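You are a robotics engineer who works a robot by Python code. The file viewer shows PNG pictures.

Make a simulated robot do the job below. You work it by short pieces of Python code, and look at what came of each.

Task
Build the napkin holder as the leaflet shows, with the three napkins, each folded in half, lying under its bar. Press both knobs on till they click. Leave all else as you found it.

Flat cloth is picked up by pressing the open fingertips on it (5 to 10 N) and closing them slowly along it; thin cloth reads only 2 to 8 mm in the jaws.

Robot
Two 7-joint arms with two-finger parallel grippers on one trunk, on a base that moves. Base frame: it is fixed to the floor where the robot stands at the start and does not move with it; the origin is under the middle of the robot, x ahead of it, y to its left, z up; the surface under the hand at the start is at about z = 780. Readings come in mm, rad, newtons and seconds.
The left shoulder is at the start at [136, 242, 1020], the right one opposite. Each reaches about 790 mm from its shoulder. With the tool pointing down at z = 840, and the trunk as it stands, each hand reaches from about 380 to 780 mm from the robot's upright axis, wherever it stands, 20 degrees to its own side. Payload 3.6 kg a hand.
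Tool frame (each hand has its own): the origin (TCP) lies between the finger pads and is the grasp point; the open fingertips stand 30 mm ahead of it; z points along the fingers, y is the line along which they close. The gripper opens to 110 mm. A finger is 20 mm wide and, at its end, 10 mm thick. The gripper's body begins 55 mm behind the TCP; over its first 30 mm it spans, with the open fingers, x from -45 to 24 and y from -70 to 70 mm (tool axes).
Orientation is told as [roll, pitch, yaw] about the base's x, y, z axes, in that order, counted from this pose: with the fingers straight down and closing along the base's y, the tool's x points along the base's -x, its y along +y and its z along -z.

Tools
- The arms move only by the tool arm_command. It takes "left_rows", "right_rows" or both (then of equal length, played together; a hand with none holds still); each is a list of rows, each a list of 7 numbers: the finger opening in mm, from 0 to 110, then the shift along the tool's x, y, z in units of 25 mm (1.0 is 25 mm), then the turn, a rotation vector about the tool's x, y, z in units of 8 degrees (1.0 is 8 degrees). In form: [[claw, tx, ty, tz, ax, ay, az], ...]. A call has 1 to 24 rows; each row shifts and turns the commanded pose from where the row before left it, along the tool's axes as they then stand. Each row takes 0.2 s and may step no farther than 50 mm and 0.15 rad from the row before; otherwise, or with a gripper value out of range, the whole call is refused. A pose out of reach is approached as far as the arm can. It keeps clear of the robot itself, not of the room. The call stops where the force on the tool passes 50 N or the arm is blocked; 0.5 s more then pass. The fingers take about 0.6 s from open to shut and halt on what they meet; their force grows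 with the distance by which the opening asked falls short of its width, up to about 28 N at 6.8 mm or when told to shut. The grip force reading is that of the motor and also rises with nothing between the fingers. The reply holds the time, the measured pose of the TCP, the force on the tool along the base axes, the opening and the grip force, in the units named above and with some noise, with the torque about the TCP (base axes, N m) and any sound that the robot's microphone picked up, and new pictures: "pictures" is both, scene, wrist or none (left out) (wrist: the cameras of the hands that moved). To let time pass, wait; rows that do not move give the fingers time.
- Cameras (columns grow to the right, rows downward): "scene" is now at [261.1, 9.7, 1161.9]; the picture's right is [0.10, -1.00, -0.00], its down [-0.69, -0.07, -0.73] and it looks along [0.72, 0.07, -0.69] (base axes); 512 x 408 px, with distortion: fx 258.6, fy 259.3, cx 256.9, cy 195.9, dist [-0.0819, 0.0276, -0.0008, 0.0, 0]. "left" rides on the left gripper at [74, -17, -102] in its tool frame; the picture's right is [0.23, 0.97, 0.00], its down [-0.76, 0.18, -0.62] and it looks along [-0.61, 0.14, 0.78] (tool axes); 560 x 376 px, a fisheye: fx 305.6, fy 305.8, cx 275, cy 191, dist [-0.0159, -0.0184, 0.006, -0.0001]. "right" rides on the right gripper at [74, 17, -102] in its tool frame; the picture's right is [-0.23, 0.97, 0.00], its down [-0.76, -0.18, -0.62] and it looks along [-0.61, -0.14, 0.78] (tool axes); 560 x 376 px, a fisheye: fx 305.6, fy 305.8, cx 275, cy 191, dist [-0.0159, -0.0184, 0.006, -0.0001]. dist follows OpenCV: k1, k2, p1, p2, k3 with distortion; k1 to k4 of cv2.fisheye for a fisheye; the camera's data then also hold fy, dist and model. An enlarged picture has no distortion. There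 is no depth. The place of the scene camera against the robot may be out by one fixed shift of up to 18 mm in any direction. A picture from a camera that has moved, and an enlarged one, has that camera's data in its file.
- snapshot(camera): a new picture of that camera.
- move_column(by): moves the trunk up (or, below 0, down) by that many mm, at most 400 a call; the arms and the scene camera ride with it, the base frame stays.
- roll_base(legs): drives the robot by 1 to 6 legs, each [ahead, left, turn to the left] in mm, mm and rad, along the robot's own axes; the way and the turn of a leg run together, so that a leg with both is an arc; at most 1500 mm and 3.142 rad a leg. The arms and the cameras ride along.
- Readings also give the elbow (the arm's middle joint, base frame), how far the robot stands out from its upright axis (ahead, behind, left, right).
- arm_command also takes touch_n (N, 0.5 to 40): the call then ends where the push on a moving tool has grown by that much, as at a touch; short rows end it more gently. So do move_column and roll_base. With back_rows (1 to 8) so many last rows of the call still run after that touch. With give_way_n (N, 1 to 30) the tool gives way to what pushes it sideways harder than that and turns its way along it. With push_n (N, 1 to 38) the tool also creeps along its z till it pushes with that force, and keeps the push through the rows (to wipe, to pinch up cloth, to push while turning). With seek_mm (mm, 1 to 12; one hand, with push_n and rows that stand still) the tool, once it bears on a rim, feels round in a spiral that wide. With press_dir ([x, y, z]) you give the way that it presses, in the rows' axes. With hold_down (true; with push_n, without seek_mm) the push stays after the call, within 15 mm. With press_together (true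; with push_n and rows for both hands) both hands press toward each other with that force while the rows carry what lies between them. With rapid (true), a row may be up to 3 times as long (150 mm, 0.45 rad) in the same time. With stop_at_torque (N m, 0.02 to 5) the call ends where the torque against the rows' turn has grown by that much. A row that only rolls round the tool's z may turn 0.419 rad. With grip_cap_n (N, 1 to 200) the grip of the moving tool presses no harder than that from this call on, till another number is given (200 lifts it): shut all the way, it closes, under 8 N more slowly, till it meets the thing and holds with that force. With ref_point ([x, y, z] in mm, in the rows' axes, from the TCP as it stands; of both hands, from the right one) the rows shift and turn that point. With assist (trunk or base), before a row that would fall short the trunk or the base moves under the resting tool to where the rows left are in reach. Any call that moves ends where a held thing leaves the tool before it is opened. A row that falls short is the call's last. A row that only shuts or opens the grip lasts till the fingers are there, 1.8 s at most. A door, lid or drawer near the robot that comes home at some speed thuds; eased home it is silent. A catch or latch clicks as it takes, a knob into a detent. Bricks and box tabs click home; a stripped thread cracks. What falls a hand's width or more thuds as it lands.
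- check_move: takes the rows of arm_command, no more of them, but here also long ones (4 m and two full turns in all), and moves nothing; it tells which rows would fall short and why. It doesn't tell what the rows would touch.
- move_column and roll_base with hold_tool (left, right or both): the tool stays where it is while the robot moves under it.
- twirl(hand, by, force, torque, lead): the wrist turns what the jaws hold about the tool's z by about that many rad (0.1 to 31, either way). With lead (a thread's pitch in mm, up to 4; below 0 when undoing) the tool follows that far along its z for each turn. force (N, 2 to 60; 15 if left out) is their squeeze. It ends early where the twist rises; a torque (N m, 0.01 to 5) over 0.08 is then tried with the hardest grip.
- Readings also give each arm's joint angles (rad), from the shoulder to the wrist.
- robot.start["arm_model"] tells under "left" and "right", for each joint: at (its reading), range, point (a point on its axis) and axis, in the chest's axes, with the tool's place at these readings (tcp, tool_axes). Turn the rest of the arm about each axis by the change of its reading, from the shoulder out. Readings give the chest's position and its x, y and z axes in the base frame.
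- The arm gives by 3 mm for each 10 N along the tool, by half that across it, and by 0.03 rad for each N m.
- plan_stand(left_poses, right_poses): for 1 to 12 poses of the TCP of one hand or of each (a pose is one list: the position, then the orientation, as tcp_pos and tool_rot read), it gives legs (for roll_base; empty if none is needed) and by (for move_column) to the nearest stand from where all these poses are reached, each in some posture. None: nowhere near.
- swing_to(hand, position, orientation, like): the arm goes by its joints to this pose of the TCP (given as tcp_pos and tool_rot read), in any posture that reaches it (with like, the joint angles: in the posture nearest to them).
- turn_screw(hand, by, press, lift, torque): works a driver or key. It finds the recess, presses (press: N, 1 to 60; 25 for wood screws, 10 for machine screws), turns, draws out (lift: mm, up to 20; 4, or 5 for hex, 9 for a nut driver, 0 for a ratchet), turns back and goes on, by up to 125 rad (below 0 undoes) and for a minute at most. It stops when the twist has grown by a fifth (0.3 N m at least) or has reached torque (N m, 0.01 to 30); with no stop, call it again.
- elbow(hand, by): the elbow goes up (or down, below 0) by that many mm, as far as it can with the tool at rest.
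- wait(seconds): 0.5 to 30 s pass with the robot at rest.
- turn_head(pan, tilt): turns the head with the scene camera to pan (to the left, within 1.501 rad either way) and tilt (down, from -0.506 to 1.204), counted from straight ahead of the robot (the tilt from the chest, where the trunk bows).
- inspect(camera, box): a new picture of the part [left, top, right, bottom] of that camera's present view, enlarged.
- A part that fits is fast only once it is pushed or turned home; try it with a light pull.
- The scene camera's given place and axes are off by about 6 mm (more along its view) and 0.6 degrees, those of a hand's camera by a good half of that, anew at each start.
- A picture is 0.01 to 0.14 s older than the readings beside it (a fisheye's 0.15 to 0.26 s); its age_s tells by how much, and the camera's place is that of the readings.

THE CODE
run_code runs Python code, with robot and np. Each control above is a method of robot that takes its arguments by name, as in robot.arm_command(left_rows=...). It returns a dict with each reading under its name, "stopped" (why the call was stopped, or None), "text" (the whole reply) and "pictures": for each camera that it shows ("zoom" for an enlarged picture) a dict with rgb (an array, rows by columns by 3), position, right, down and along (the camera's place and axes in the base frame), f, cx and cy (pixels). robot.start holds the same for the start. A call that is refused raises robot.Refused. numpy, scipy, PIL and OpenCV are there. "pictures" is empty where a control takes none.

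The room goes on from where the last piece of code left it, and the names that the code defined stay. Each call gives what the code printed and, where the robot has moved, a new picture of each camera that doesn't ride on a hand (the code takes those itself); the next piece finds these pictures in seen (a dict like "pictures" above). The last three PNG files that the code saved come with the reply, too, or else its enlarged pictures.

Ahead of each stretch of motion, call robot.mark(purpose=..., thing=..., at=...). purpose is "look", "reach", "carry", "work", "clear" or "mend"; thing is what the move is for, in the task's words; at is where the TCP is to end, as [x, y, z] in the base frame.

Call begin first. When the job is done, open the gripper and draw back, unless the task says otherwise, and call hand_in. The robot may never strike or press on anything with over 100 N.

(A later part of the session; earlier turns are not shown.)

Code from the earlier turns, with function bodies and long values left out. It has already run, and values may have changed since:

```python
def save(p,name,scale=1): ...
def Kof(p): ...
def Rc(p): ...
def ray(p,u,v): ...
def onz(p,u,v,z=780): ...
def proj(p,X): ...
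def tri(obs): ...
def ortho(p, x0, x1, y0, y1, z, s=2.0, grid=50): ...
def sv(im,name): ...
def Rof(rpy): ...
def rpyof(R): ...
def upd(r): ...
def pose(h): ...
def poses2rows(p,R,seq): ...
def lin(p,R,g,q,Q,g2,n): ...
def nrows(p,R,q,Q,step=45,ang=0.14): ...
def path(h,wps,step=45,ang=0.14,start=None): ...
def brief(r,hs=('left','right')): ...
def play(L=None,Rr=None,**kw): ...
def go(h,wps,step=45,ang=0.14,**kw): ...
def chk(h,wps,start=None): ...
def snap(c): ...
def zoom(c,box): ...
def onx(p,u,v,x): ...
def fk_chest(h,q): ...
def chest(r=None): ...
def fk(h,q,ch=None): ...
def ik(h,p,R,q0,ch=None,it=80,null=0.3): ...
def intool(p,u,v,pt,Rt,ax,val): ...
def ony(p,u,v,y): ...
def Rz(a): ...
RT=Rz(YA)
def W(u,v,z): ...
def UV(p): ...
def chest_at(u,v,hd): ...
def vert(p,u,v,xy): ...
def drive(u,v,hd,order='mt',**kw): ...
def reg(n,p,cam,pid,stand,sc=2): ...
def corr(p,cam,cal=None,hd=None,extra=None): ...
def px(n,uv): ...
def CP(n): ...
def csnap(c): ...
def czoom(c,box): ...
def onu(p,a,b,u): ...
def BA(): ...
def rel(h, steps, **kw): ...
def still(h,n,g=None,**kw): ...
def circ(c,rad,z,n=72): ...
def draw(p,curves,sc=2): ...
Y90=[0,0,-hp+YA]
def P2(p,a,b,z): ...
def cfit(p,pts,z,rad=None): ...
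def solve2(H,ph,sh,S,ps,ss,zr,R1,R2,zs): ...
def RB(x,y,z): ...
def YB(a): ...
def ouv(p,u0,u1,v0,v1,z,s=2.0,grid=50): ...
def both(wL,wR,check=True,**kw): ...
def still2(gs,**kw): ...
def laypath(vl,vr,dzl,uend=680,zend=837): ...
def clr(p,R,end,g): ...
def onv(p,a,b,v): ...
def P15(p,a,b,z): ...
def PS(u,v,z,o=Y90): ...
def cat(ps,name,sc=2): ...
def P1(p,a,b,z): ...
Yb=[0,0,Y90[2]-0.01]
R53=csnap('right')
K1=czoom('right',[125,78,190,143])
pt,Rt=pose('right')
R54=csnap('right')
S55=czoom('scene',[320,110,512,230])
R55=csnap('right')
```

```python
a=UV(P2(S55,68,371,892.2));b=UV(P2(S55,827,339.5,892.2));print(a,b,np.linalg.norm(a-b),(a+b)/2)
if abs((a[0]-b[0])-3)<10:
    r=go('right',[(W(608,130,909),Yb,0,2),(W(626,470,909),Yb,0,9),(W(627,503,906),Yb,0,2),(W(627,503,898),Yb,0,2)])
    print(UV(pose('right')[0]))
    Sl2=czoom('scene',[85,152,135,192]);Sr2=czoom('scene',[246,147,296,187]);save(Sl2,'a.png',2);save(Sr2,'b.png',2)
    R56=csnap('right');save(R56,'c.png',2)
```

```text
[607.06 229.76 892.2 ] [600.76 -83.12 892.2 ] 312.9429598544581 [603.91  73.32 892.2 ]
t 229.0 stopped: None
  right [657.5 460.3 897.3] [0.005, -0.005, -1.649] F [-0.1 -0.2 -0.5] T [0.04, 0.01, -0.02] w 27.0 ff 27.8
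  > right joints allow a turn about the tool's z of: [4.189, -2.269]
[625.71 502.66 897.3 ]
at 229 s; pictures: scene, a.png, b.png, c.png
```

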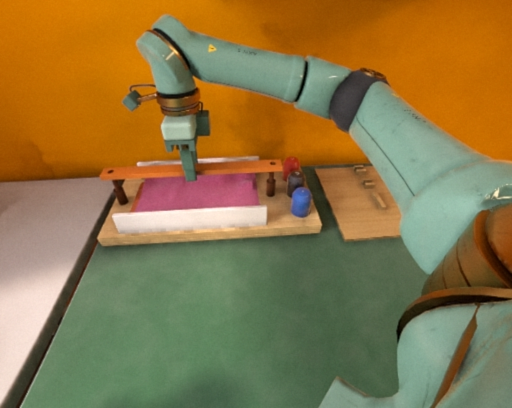

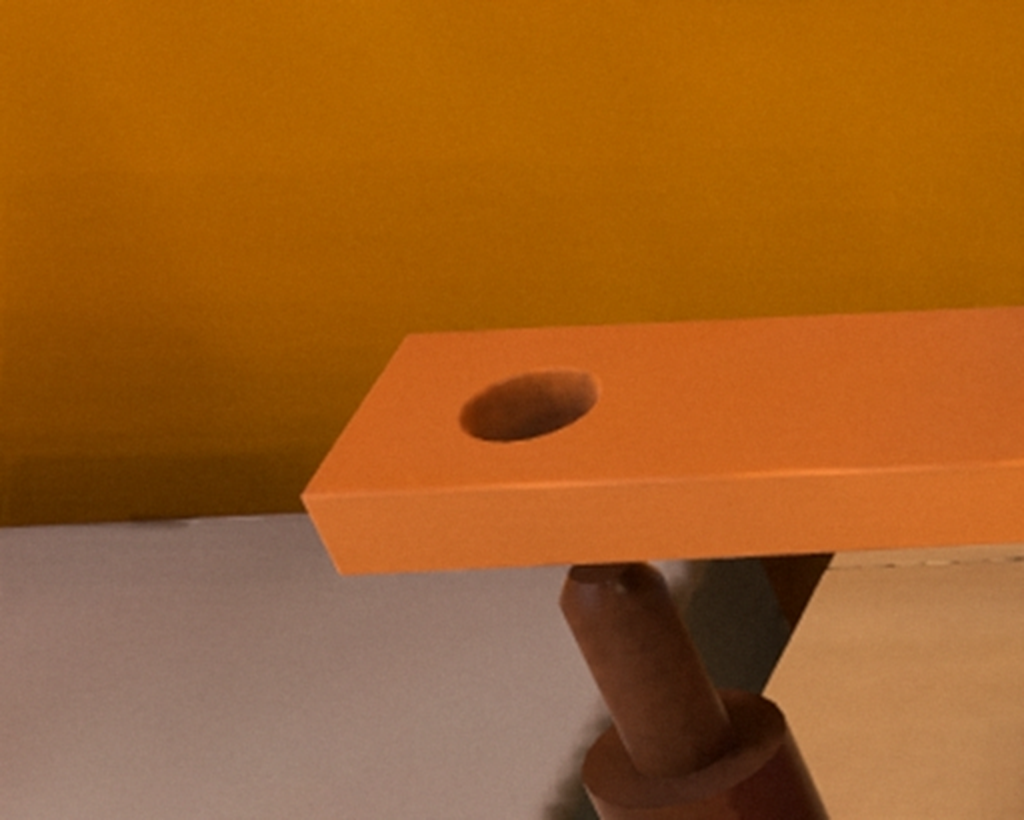

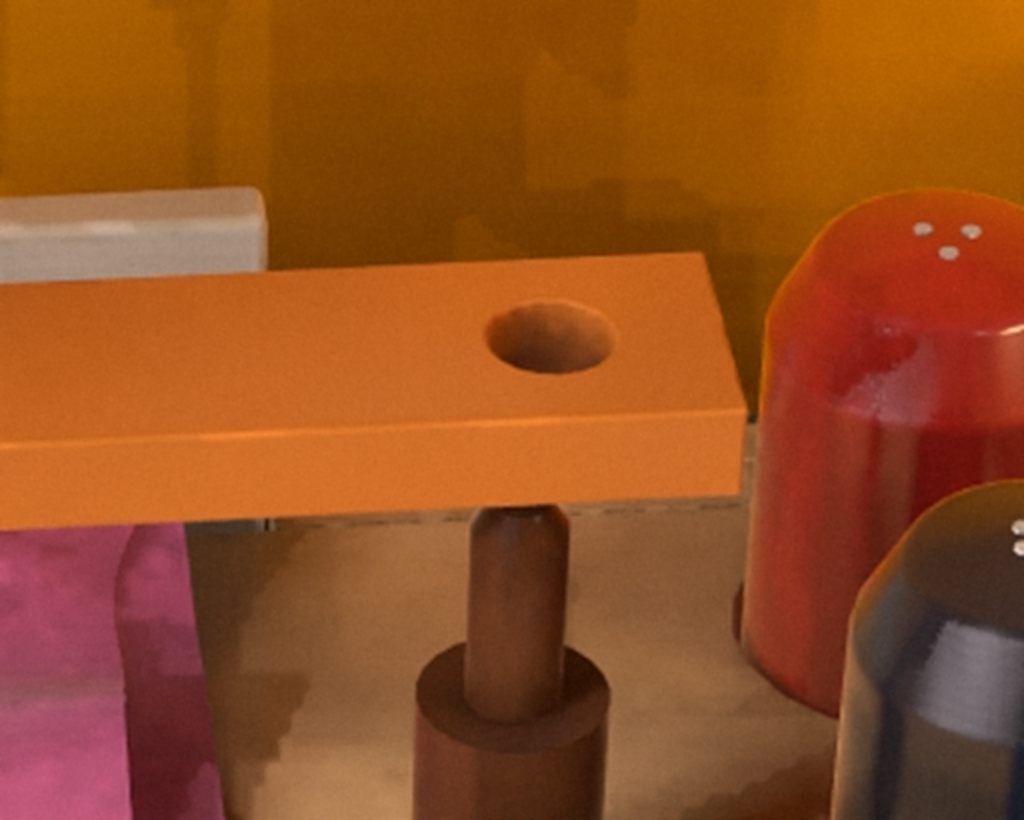

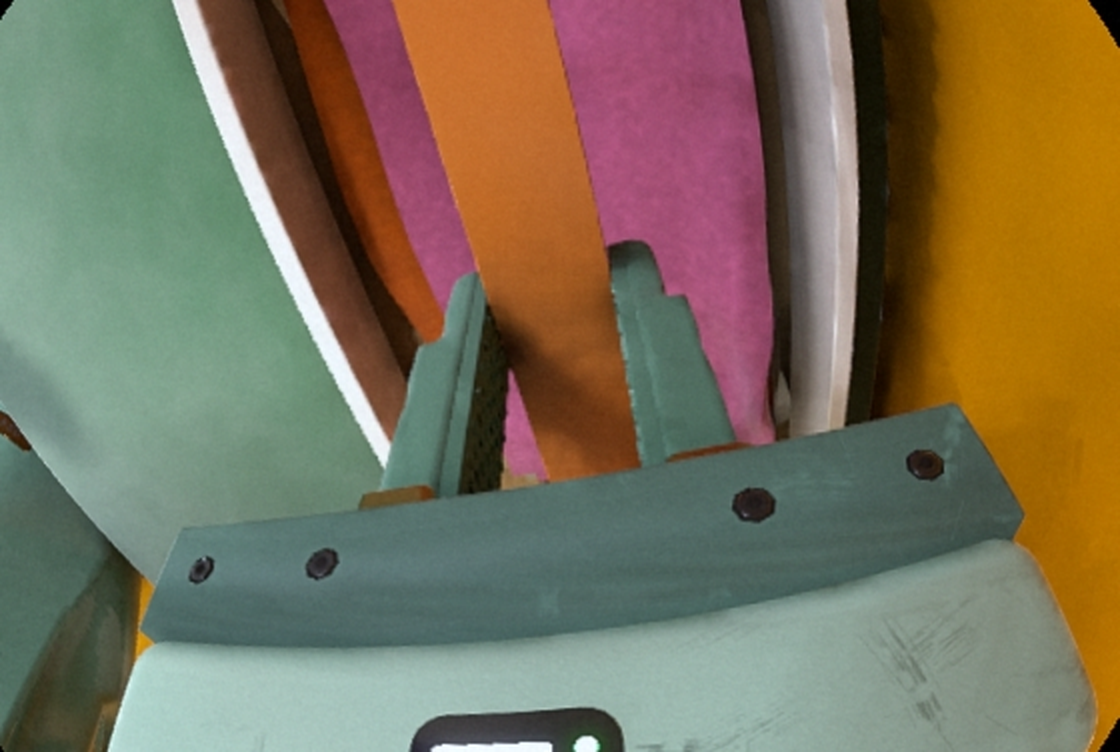

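```python
print('pins',UV(P2(Sl2,605,573,862.5)),UV(P2(Sr2,521,510,862.5)),'shoulders',UV(P2(Sl2,683,749,838.5)),UV(P2(Sr2,513,697,838.5)))
for z in (879,881,882.4,884,886):
    a=UV(P2(Sl2,530,405,z));b=UV(P2(Sr2,552,337,z));print(z,a,b,np.linalg.norm(a-b))
pt,Rt=pose('right');print(RT.T@Rt)
# bar in hand
for a,b in [(394,2),(549,2),(476,265),(604,240),(551,479),(638,465)]: print(intool(R56,a/2-.25,b/2-.25,pt,Rt,2,14.9))
```

```text
pins [625.21 662.36 862.5 ] [622.46 348.77 862.5 ] shoulders [626.3  663.35 838.5 ] [623.43 348.56 838.5 ]
879 [631.77 665.87 879.  ] [627.97 345.58 879.  ] 320.312304896422
881 [628.77 664.14 881.  ] [625.   346.08 881.  ] 318.08447797986275
882.4 [626.68 662.93 882.4 ] [622.93 346.43 882.4 ] 316.52499913827126
884 [624.28 661.55 884.  ] [620.55 346.83 884.  ] 314.74273760502376
886 [621.29 659.83 886.  ] [617.59 347.33 886.  ] 312.51491068846457
[[ 0.01  1.    0.  ]
 [ 1.   -0.01 -0.01]
 [-0.    0.   -1.  ]]
[ 78.51 -13.27  14.9 ]
[70.32 14.41 14.9 ]
[ 19.52 -13.69  14.9 ]
[19.04 14.41 14.9 ]
[-49.59 -13.01  14.9 ]
[-49.81  11.88  14.9 ]
at 229 s; pictures: none, as the robot has not moved
```

```python
r=rel('right',[(-0.5,1.0,-4,0,None,1),(0,0,-32,0,None,6)],touch_n=4)
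Sl3=czoom('scene',[90,160,140,200]);Sr3=czoom('scene',[246,155,296,195]);cat([Sl3,Sr3],'a.png',1)
```

```text
t 231.1 stopped: None
  right [657.6 461.5 861.8] [0.007, -0.003, -1.651] F [ 0.5 -0.1  0.9] T [0.02, -0.01, -0.05] w 27.0 ff 27.8
  > right joints allow a turn about the tool's z of: [4.014, -2.269]
  uv [625.73 503.87 861.8 ]
at 231 s; pictures: scene, a.png
```

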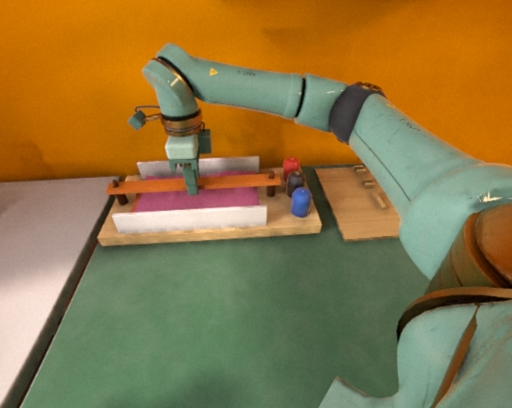

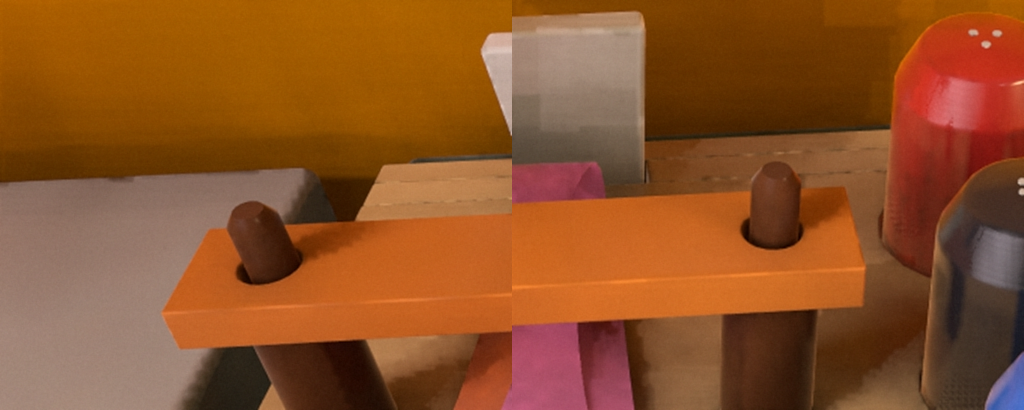

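```python
sh=[(233,620),(330,440),(460,422),(620,470),(730,570),(778,720),(770,855),(600,938),(400,885),(280,770)]
ba=[(478,298),(600,255),(740,285),(875,405),(927,550),(918,620)]
tp=[(338,710),(440,621),(560,670),(604,770),(505,864),(390,815)]
print(cfit(K1,ba,783.7),[ (z,cfit(K1,sh,z)) for z in (801,803,805)],[(z,cfit(K1,tp,z)) for z in (806,808.4,810)])
for z in (795,798,801): print(z,UV(P2(R53,297,272,z)),UV(P2(R53,380,253,z)),UV(P2(R54,258,338,z)),UV(P2(R54,347,316,z)))
robot.mark(purpose='clear',thing='bar',at=W(626,503,905).tolist())
p,R=pose('right')
r=go('right',[(p,R,44,2),(p+W(0,0,20),R,46,1),(p+W(-3,-5,45),R,46,1)])
Sl4=czoom('scene',[90,160,140,200]);Sr4=czoom('scene',[246,155,296,195]);cat([Sl4,Sr4],'a.png',1)
R57=csnap('right');save(R57,'b.png',2)
```

```text
(array([526.6 ,  33.05]), np.float64(11.006421583377419)) [(801, (array([525.1 ,  32.42]), np.float64(11.149711743971139))), (803, (array([526.2 ,  33.05]), np.float64(11.005565879510831))), (805, (array([527.3 ,  33.67]), np.float64(10.861420015058874)))] [(806, (array([525.15,  32.31]), np.float64(5.171069265316153))), (808.4, (array([526.52,  33.09]), np.float64(5.088166575061038))), (810, (array([527.43,  33.6 ]), np.float64(5.032898114841578)))]
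795 [514.25  19.28 795.  ] [543.17  17.47 795.  ] [513.09  18.39 795.  ] [541.49  17.77 795.  ]
798 [516.05  20.42 798.  ] [544.42  18.66 798.  ] [515.39  19.9  798.  ] [543.11  19.3  798.  ]
801 [517.84  21.57 801.  ] [545.68  19.84 801.  ] [517.68  21.41 801.  ] [544.73  20.82 801.  ]
t 233.3 stopped: None
  right [654.2 456.1 906.5] [0.005, -0.002, -1.647] F [0.1 0.  0. ] T [0.01, 0.02, -0.02] w 47.2 ff 0.1
  > right joints allow a turn about the tool's z of: [4.189, -2.269]
at 233 s; pictures: scene, a.png, b.png
```

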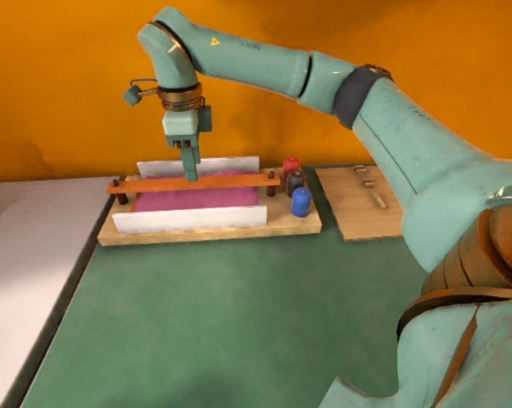

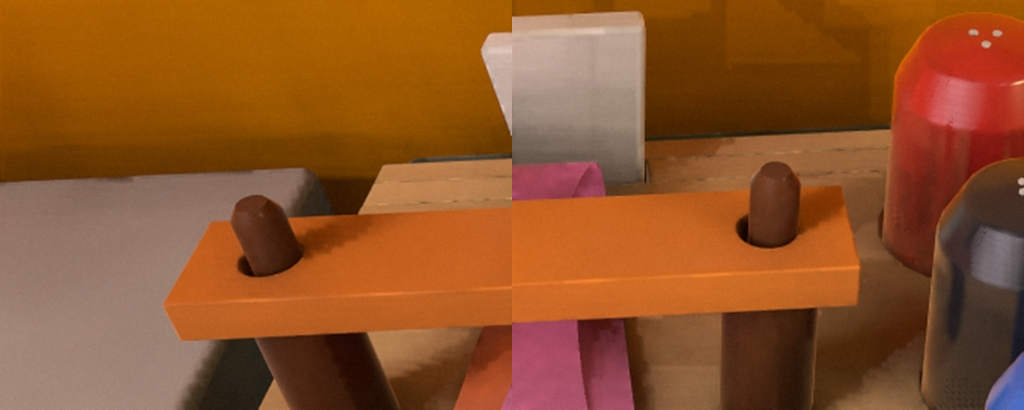

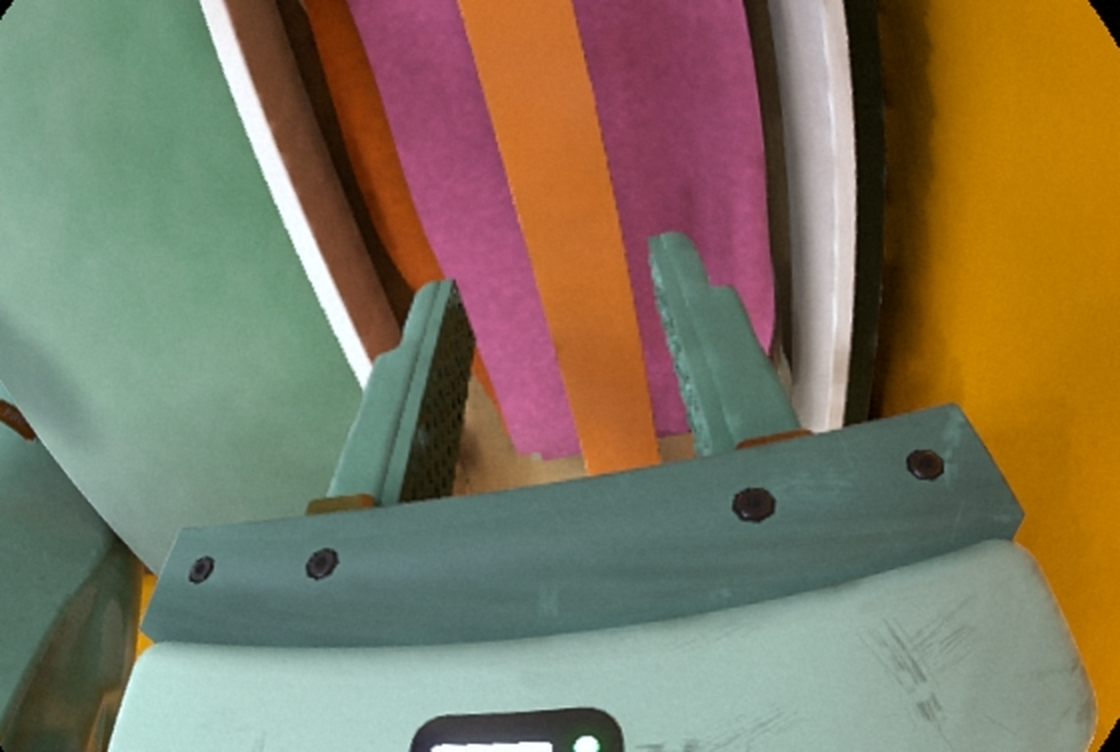

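```python
robot.mark(purpose='reach',thing='knob',at=W(526.4,33.2,821).tolist())
r=go('right',[(W(590,330,908),Y90,44,4),(W(545,120,895),Y90,44,5),(W(528,45,868),Y90,44,2),(W(526.4,33.5,848),Y90,44,2)])
print(UV(pose('right')[0]))
R58=csnap('right');save(R58,'a.png',2)
K2=czoom('right',[235,100,315,180]);save(K2,'b.png',2)
```

```text
t 236.3 stopped: None
  right [526.8  -1.7 847.8] [-0.005, 0.003, -1.637] F [0. 0. 0.] T [0.01, 0.01, -0.02] w 44.3 ff 0.2
  > right joints allow a turn about the tool's z of: [5.236, -1.396]
[525.77  33.05 847.8 ]
at 236 s; pictures: scene, a.png, b.png
```

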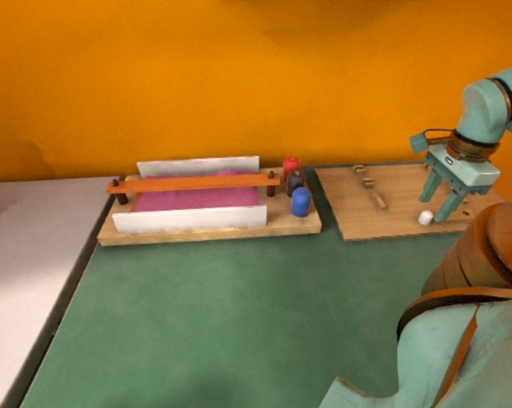

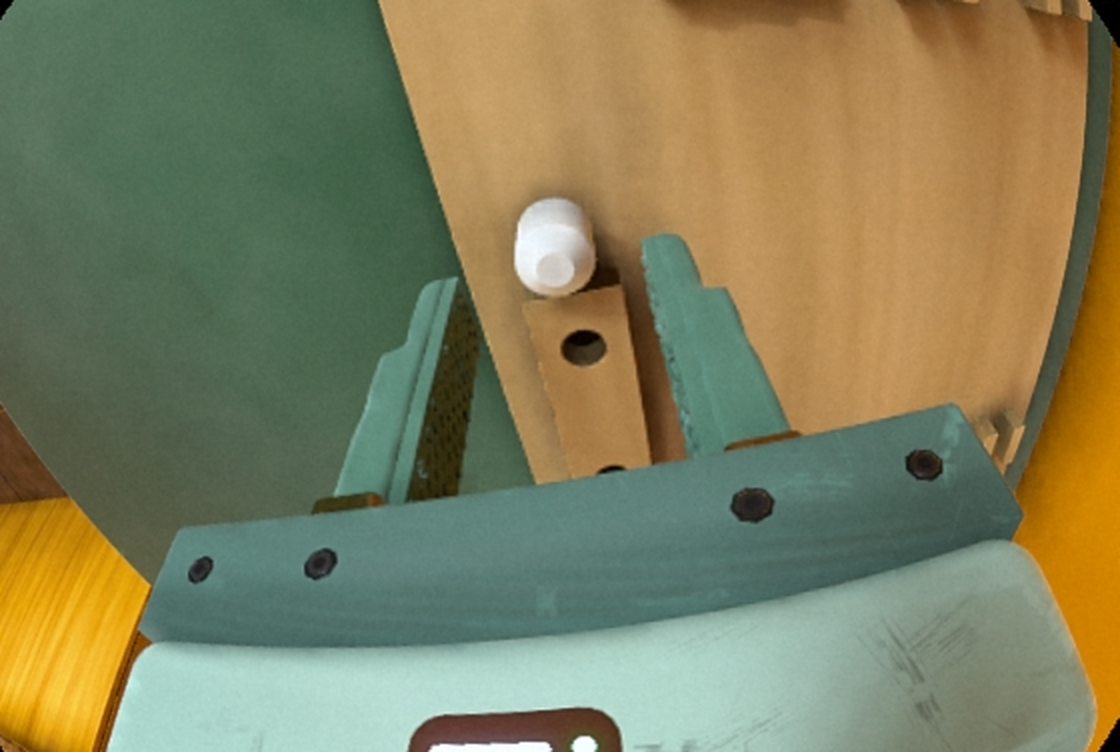

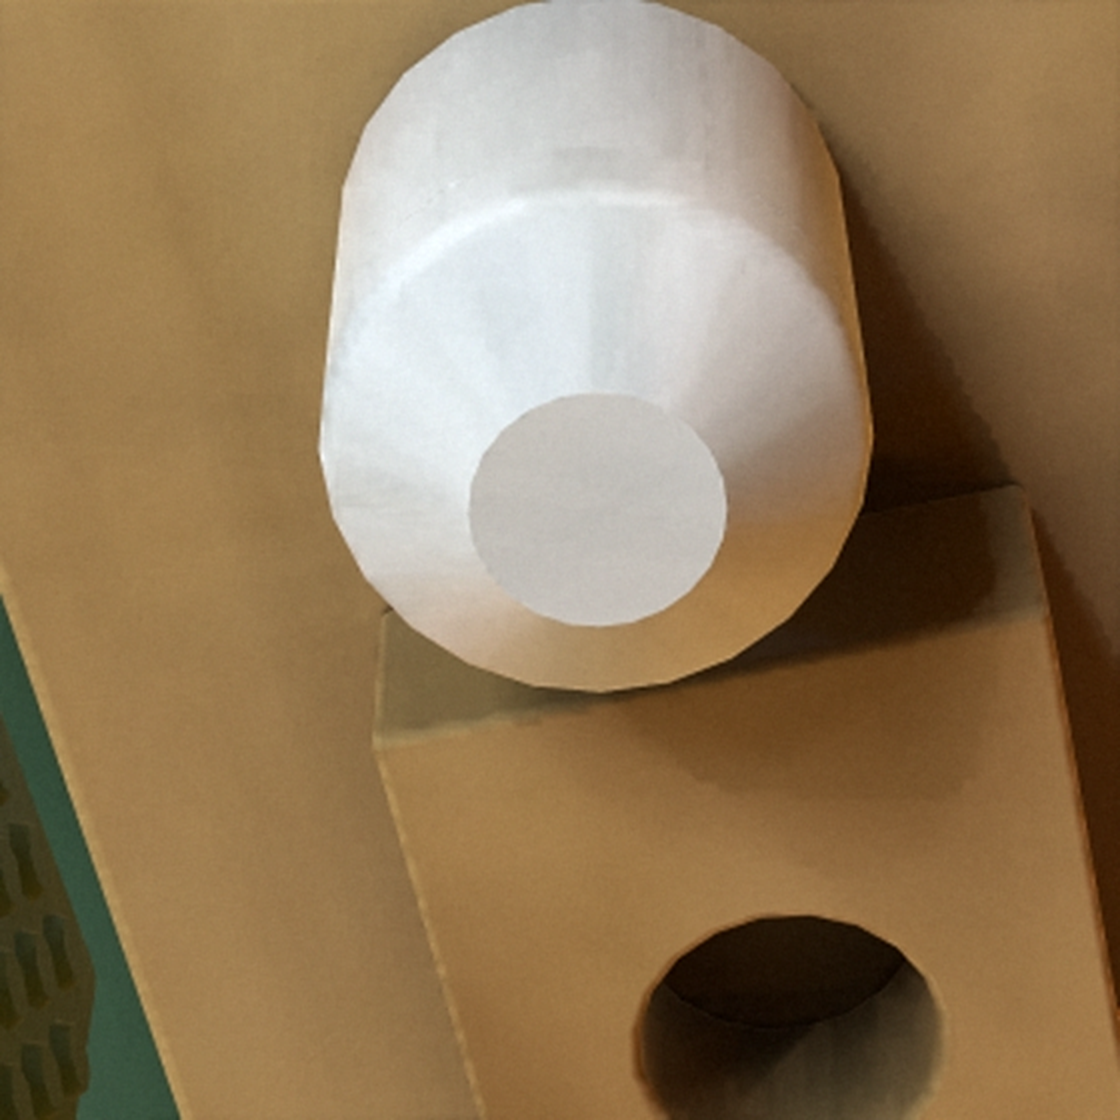

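```python
print(cfit(K2,[(470,510),(597,392),(726,505),(600,626),(505,425),(690,590)],808.4),cfit(K2,[(320,450),(400,270),(590,190),(800,265),(873,440),(800,610),(600,692),(400,620)],803))
print(cfit(K2,[(343,188),(405,72),(520,4),(720,25),(790,80),(838,178)],783.7))
print('block',UV(P2(K2,382,615,783.7)),UV(P2(K2,1020,485,783.7)))
for z in (795,798): print(UV(P2(K2,374,748,z)),UV(P2(K2,1047,610,z)))
```

```text
(array([526.07,  34.1 ]), np.float64(4.996661300412726)) (array([526.04,  33.88]), np.float64(10.953595346749566))
(array([525.96,  34.19]), np.float64(10.961037763634831))
block [512.45  18.49 783.7 ] [542.15  18.43 783.7 ]
[512.43  18.16 795.  ] [542.33  18.29 795.  ]
[513.    19.87 798.  ] [542.32  20.   798.  ]
at 236 s; pictures: none, as the robot has not moved
```

```python
r=go('right',[(W(526.1,34.2,830),Y90,40,2),(W(526.1,34.2,821),Y90,36,2)])
r=still('right',1,0)
G1=czoom('right',[235,110,315,190]);save(G1,'a.png',2);pG1=pose('right')
if 17<r['right_grip_width']<24:
    robot.mark(purpose='carry',thing='knob',at=W(624,347,886).tolist())
    r=go('right',[(W(526.1,35,845),Y90,0,2),(W(535,70,890),Y90,0,2),(W(560,160,914),Y90,0,3),(W(615,325,914),Y90,0,5),(W(623,340,912),Y90,0,2)])
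    print(UV(pose('right')[0]))
    H1=czoom('right',[235,90,315,190]);save(H1,'b.png',2);pH1=pose('right')
    S1=czoom('scene',[246,147,296,187]);save(S1,'c.png',2)
```

```text
t 237.4 stopped: None
  right [528.4  -0.4 821.3] [0.002, 0.002, -1.637] F [-0.1 -0.1  0.1] T [0.02, 0.0, -0.02] w 36.2 ff 0.0
  > right joints allow a turn about the tool's z of: [5.061, -1.396]
t 238.0 stopped: None
  right [527.5  -0.7 821.3] [0.002, 0.0, -1.637] F [0.4 0.2 1. ] T [0.01, -0.01, -0.02] w 20.8 ff 28.1
  > left_mean force: [-0.4, 0.09, -0.27]
  > right_mean force: [0.13, 0.07, 0.68]
  > right joints allow a turn about the tool's z of: [5.061, -1.396]
  uv [526.4   34.09 821.3 ]
t 241.2 stopped: None
  right [644.4 299.9 910.7] [0.0, -0.005, -1.639] F [-0.1  0.3  0.2] T [-0.02, 0.0, -0.01] w 20.8 ff 28.0
  > right joints allow a turn about the tool's z of: [4.363, -1.92]
[623.22 341.75 910.7 ]
at 241 s; pictures: scene, a.png, b.png, c.png
```

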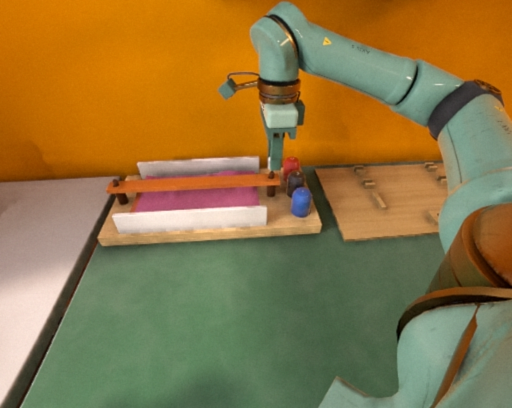

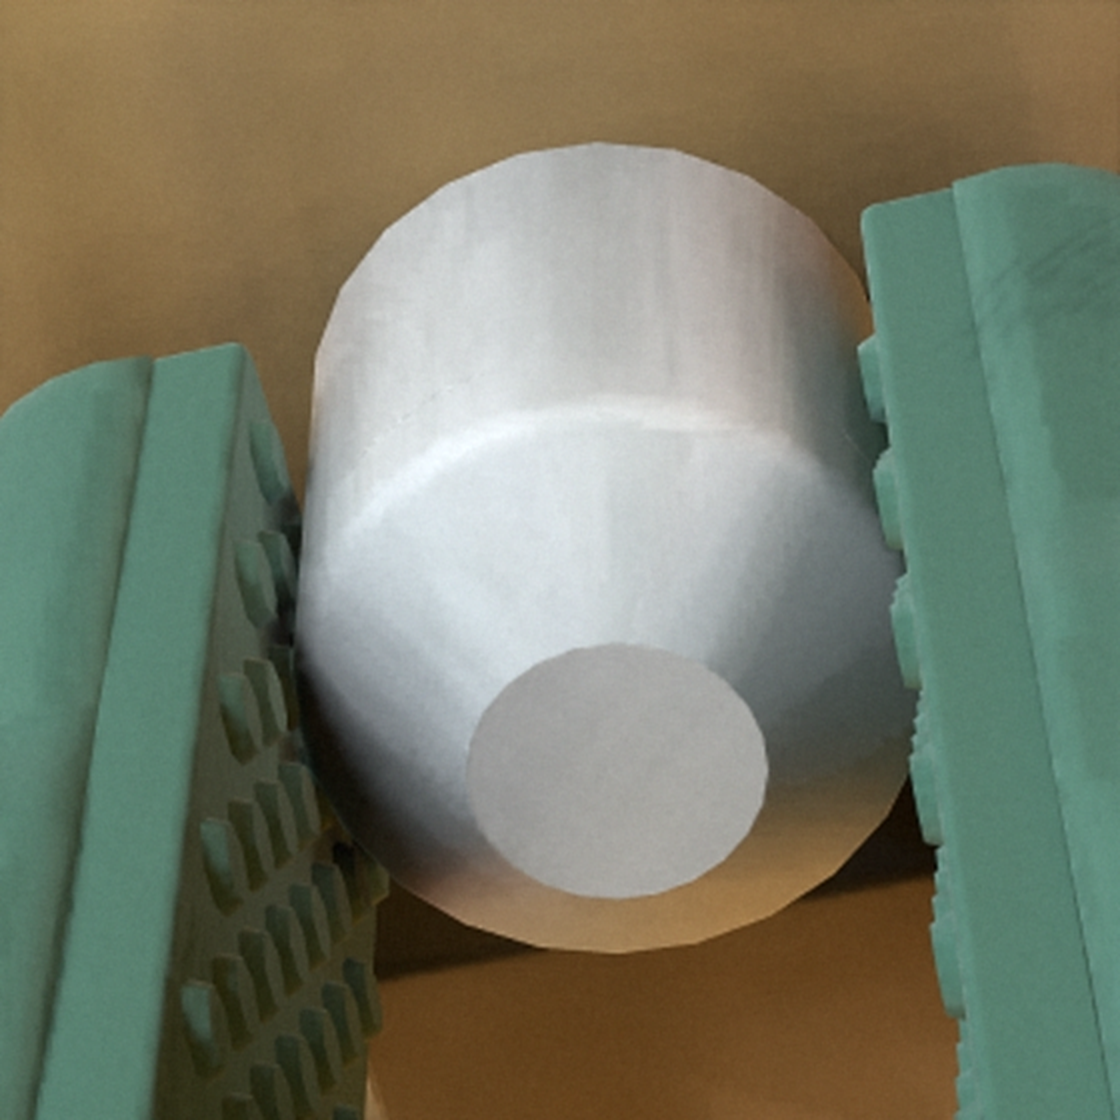

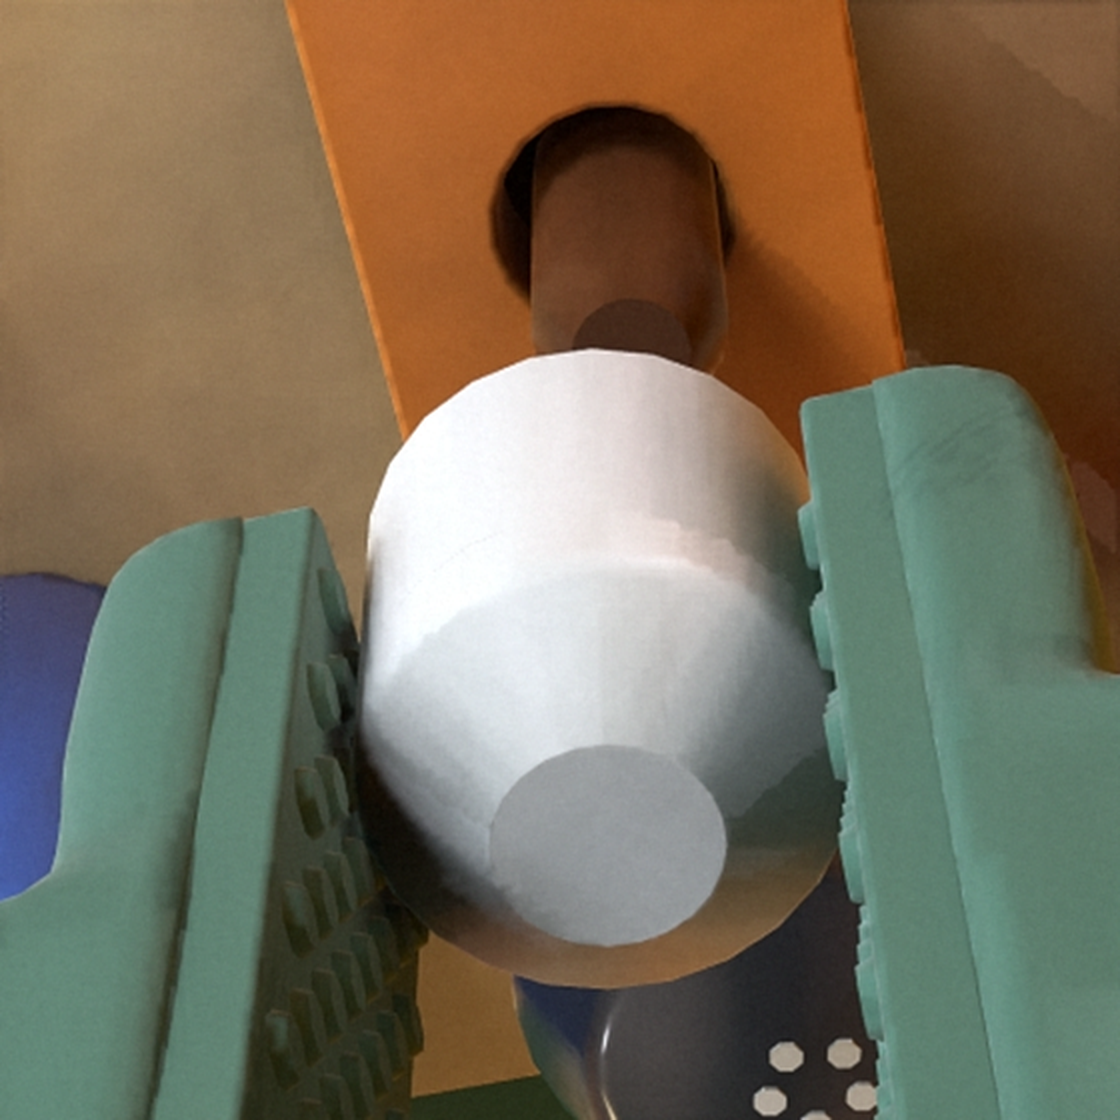

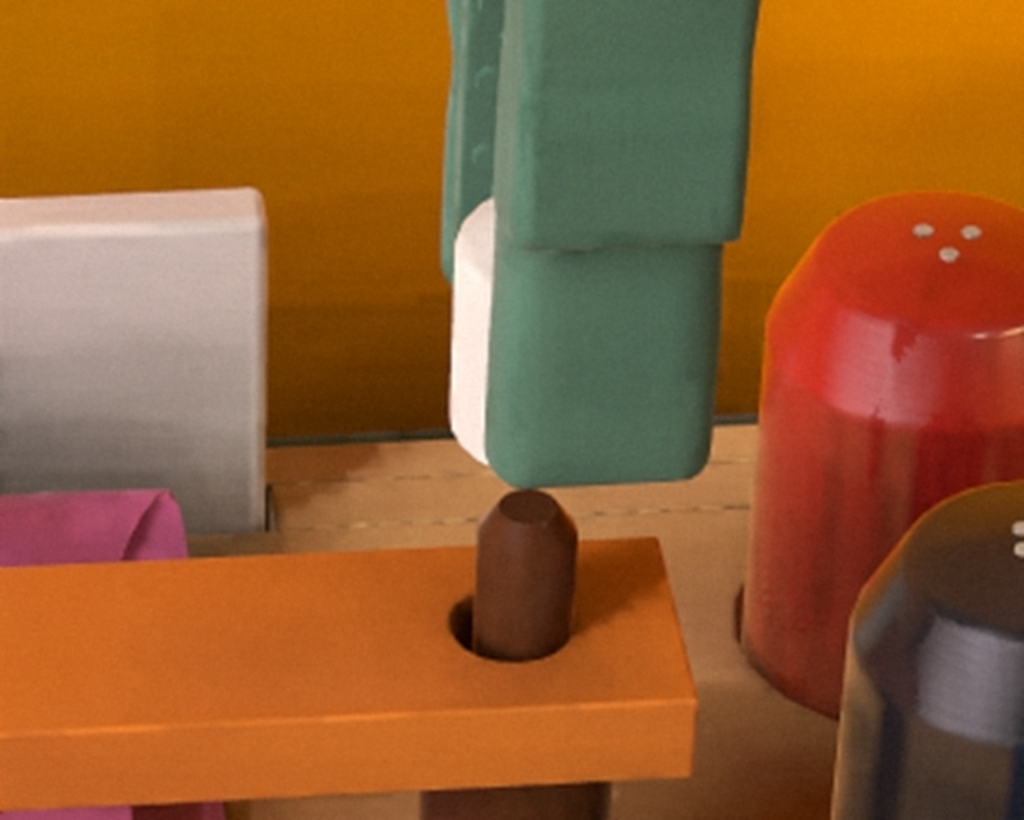

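```python
kb=[(372,515),(388,468),(425,418),(472,382),(530,358),(592,349),(652,353),(712,374),(765,413),(800,460)]
zk=pH1[0][2]-37.6
print('knob bottom',cfit(H1,kb,zk),cfit(H1,kb,zk,11),'top',UV(P2(H1,608,845,zk+24.7)))
for z in (860.5,862.5,864.5): print(z,'pin',cfit(H1,[(574,345),(590,315),(632,298),(672,312),(690,347)],z))
print('scene pin',UV(P2(S1,529,507,862.5)))
def lat(p,a,b,X):
    # sideways distance of the vertical line through X from the ray
    d=RT.T@ray(p,a/2-.25,b/2-.25);o=UV(p['position']);n=np.array([-d[1],d[0]]);n/=np.linalg.norm(n);return (np.array(X[:2])-o[:2])@n,n
pp=UV(P2(S1,529,507,862.5))
print('left edge of knob vs pin',lat(S1,451,415,pp),lat(S1,455,250,pp),'pin edges',lat(S1,476,550,pp),lat(S1,577,550,pp),lat(S1,473,640,pp),lat(S1,571,635,pp))
print(cfit(S1,[(451,430),(465,450),(487,463)],zk,11))
```

```text
knob bottom (array([623.51, 342.  ]), np.float64(10.994460144579875)) (array([623.51, 342.  ]), np.float64(10.994460144579875)) top [623.69 341.92 897.8 ]
860.5 pin (array([626.48, 346.3 ]), np.float64(2.9379962669242317))
862.5 pin (array([626.64, 347.22]), np.float64(2.899589502149132))
864.5 pin (array([626.8 , 348.14]), np.float64(2.8611827374405805))
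scene pin [623.18 347.95 862.5 ]
left edge of knob vs pin (np.float64(-8.011205539886143), array([0.15, 0.99])) (np.float64(-8.167642074048093), array([0.14, 0.99])) pin edges (np.float64(-5.0660317177551155), array([0.15, 0.99])) (np.float64(4.958408400851805), array([0.18, 0.98])) (np.float64(-5.017097409205223), array([0.15, 0.99])) (np.float64(4.8180246965347715), array([0.17, 0.98]))
(array([623.45, 345.34]), np.float64(8.272668423109874))
at 241 s; pictures: none, as the robot has not moved
```

```python
for z in (842,845,848.5):
    l=[UV(P2(H1,a,b,z)) for a,b in [(287,2),(403,440)]];rr=[UV(P2(H1,a,b,z)) for a,b in [(848,2),(904,360)]]
    print(z,l,rr,np.mean([q[0] for q in rr])-np.mean([q[0] for q in l]),cfit(H1,[(489,215),(520,145),(612,102),(700,140),(735,215),(522,295)],z))
H1z=czoom('right',[262,92,298,128]);save(H1z,'a.png',2)
S1z=czoom('scene',[262,162,282,182]);save(S1z,'b.png',2)
```

```text
842 [array([611.61, 361.27, 842.  ]), array([611.08, 335.54, 842.  ])] [array([640.33, 354.51, 842.  ]), array([639.87, 333.82, 842.  ])] 28.751315360741955 (array([625.62, 345.6 ]), np.float64(6.6563566006937505))
845 [array([612.09, 362.25, 845.  ]), array([611.56, 336.96, 845.  ])] [array([640.3, 355.6, 845. ]), array([639.85, 335.27, 845.  ])] 28.248358384610697 (array([625.85, 346.84]), np.float64(6.539914589368349))
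848.5 [array([612.64, 363.38, 848.5 ]), array([612.13, 338.62, 848.5 ])] [array([640.26, 356.88, 848.5 ]), array([639.82, 336.96, 848.5 ])] 27.661575245790573 (array([626.11, 348.3 ]), np.float64(6.4040655762215835))
at 241 s; pictures: a.png, b.png
```

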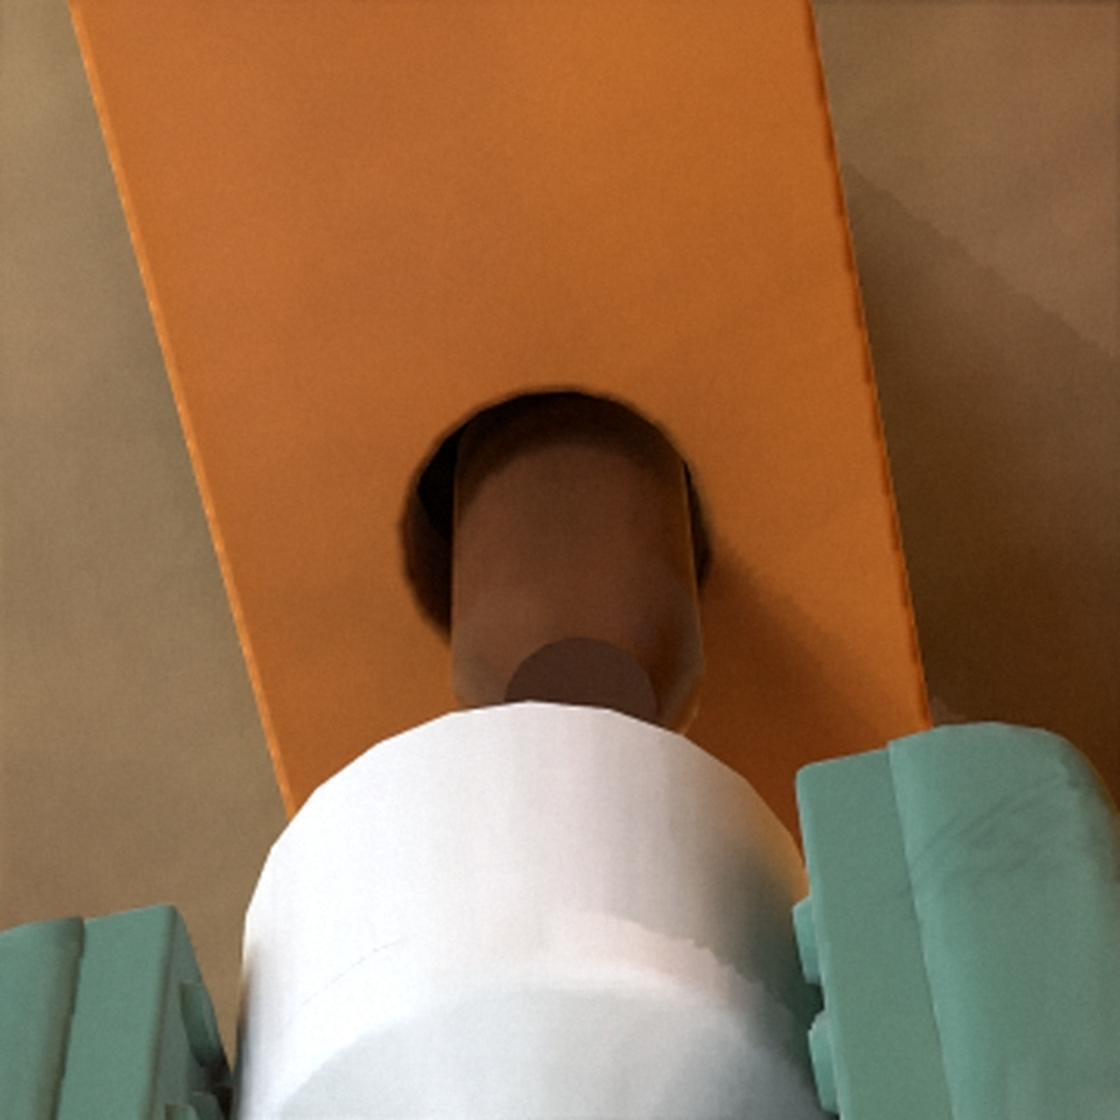

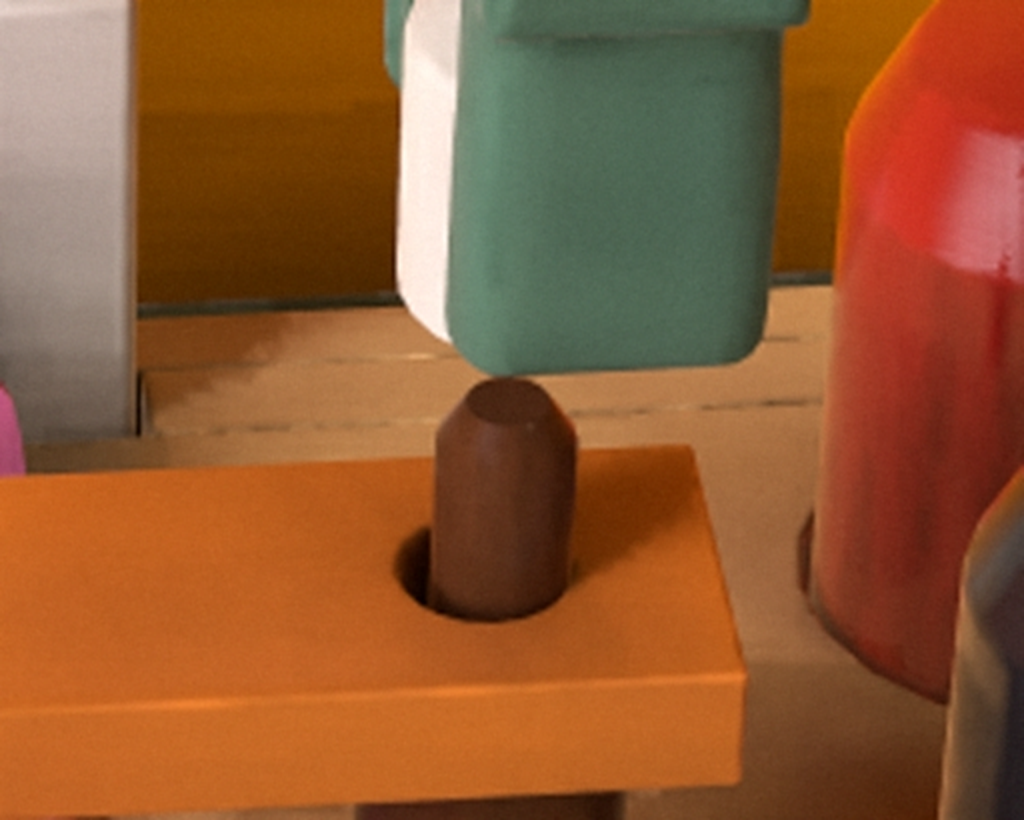

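```python
r=rel('right',[(3.0,3.5,-4,0,None,1),(0,0,-4.5,0,None,1)])
H2=czoom('right',[255,100,305,150]);save(H2,'a.png',2);pH2=pose('right')
S2=czoom('scene',[262,162,282,182]);save(S2,'b.png',2)
```

```text
t 241.9 stopped: None
  right [647.2 302.1 903.4] [0.002, -0.004, -1.639] F [-0.3 -0.1  0.1] T [0.02, -0.03, -0.02] w 20.8 ff 28.1
  > right joints allow a turn about the tool's z of: [4.363, -1.92]
  uv [625.87 344.13 903.4 ]
at 242 s; pictures: scene, a.png, b.png
```

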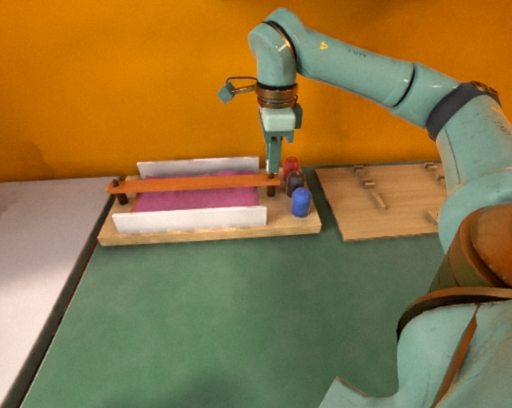

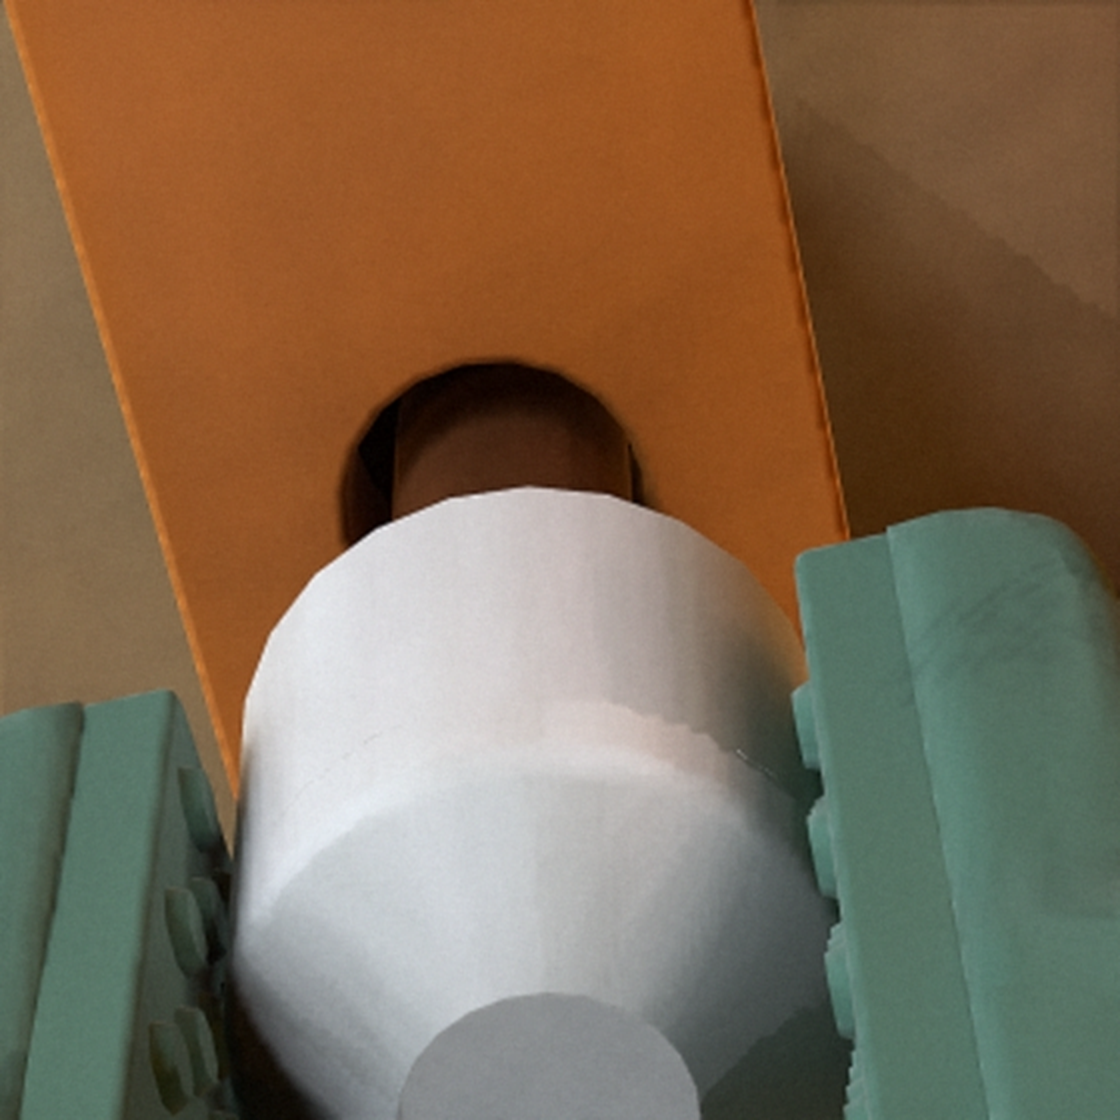

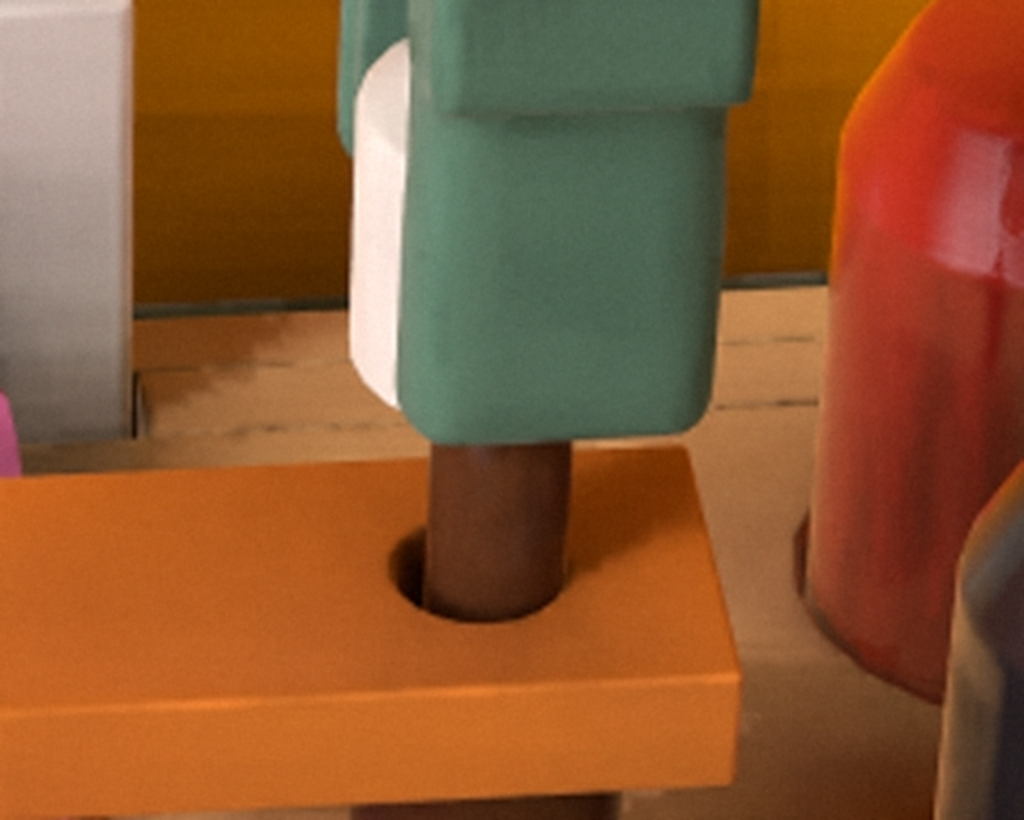

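```python
robot.mark(purpose='work',thing='knob',at=W(626,345,885).tolist())
r=rel('right',[(0,0.5,-20,0,None,8)],touch_n=5)
S3=czoom('scene',[262,162,282,182]);save(S3,'b.png',2)
H3=czoom('right',[235,100,315,190]);save(H3,'a.png',2)
```

```text
t 244.3 stopped: stopped in row 8 (right hand): the force on the tool changed by as much as was asked; the commanded pose now lies on the row's line, as far along as the tool got
  right [647.1 303.1 886.5] [0.002, -0.005, -1.639] F [-0.4 -0.3  2.4] T [-0.02, 0.0, -0.02] w 20.8 ff 27.6
  > right joints allow a turn about the tool's z of: [4.363, -1.92]
  > stopped in row 8 (right hand): the force on the tool changed by as much as was asked; the commanded pose now lies on the row's line, as far along as the tool got
  uv [625.7  345.12 886.5 ]
at 244 s; pictures: scene, b.png, a.png
```

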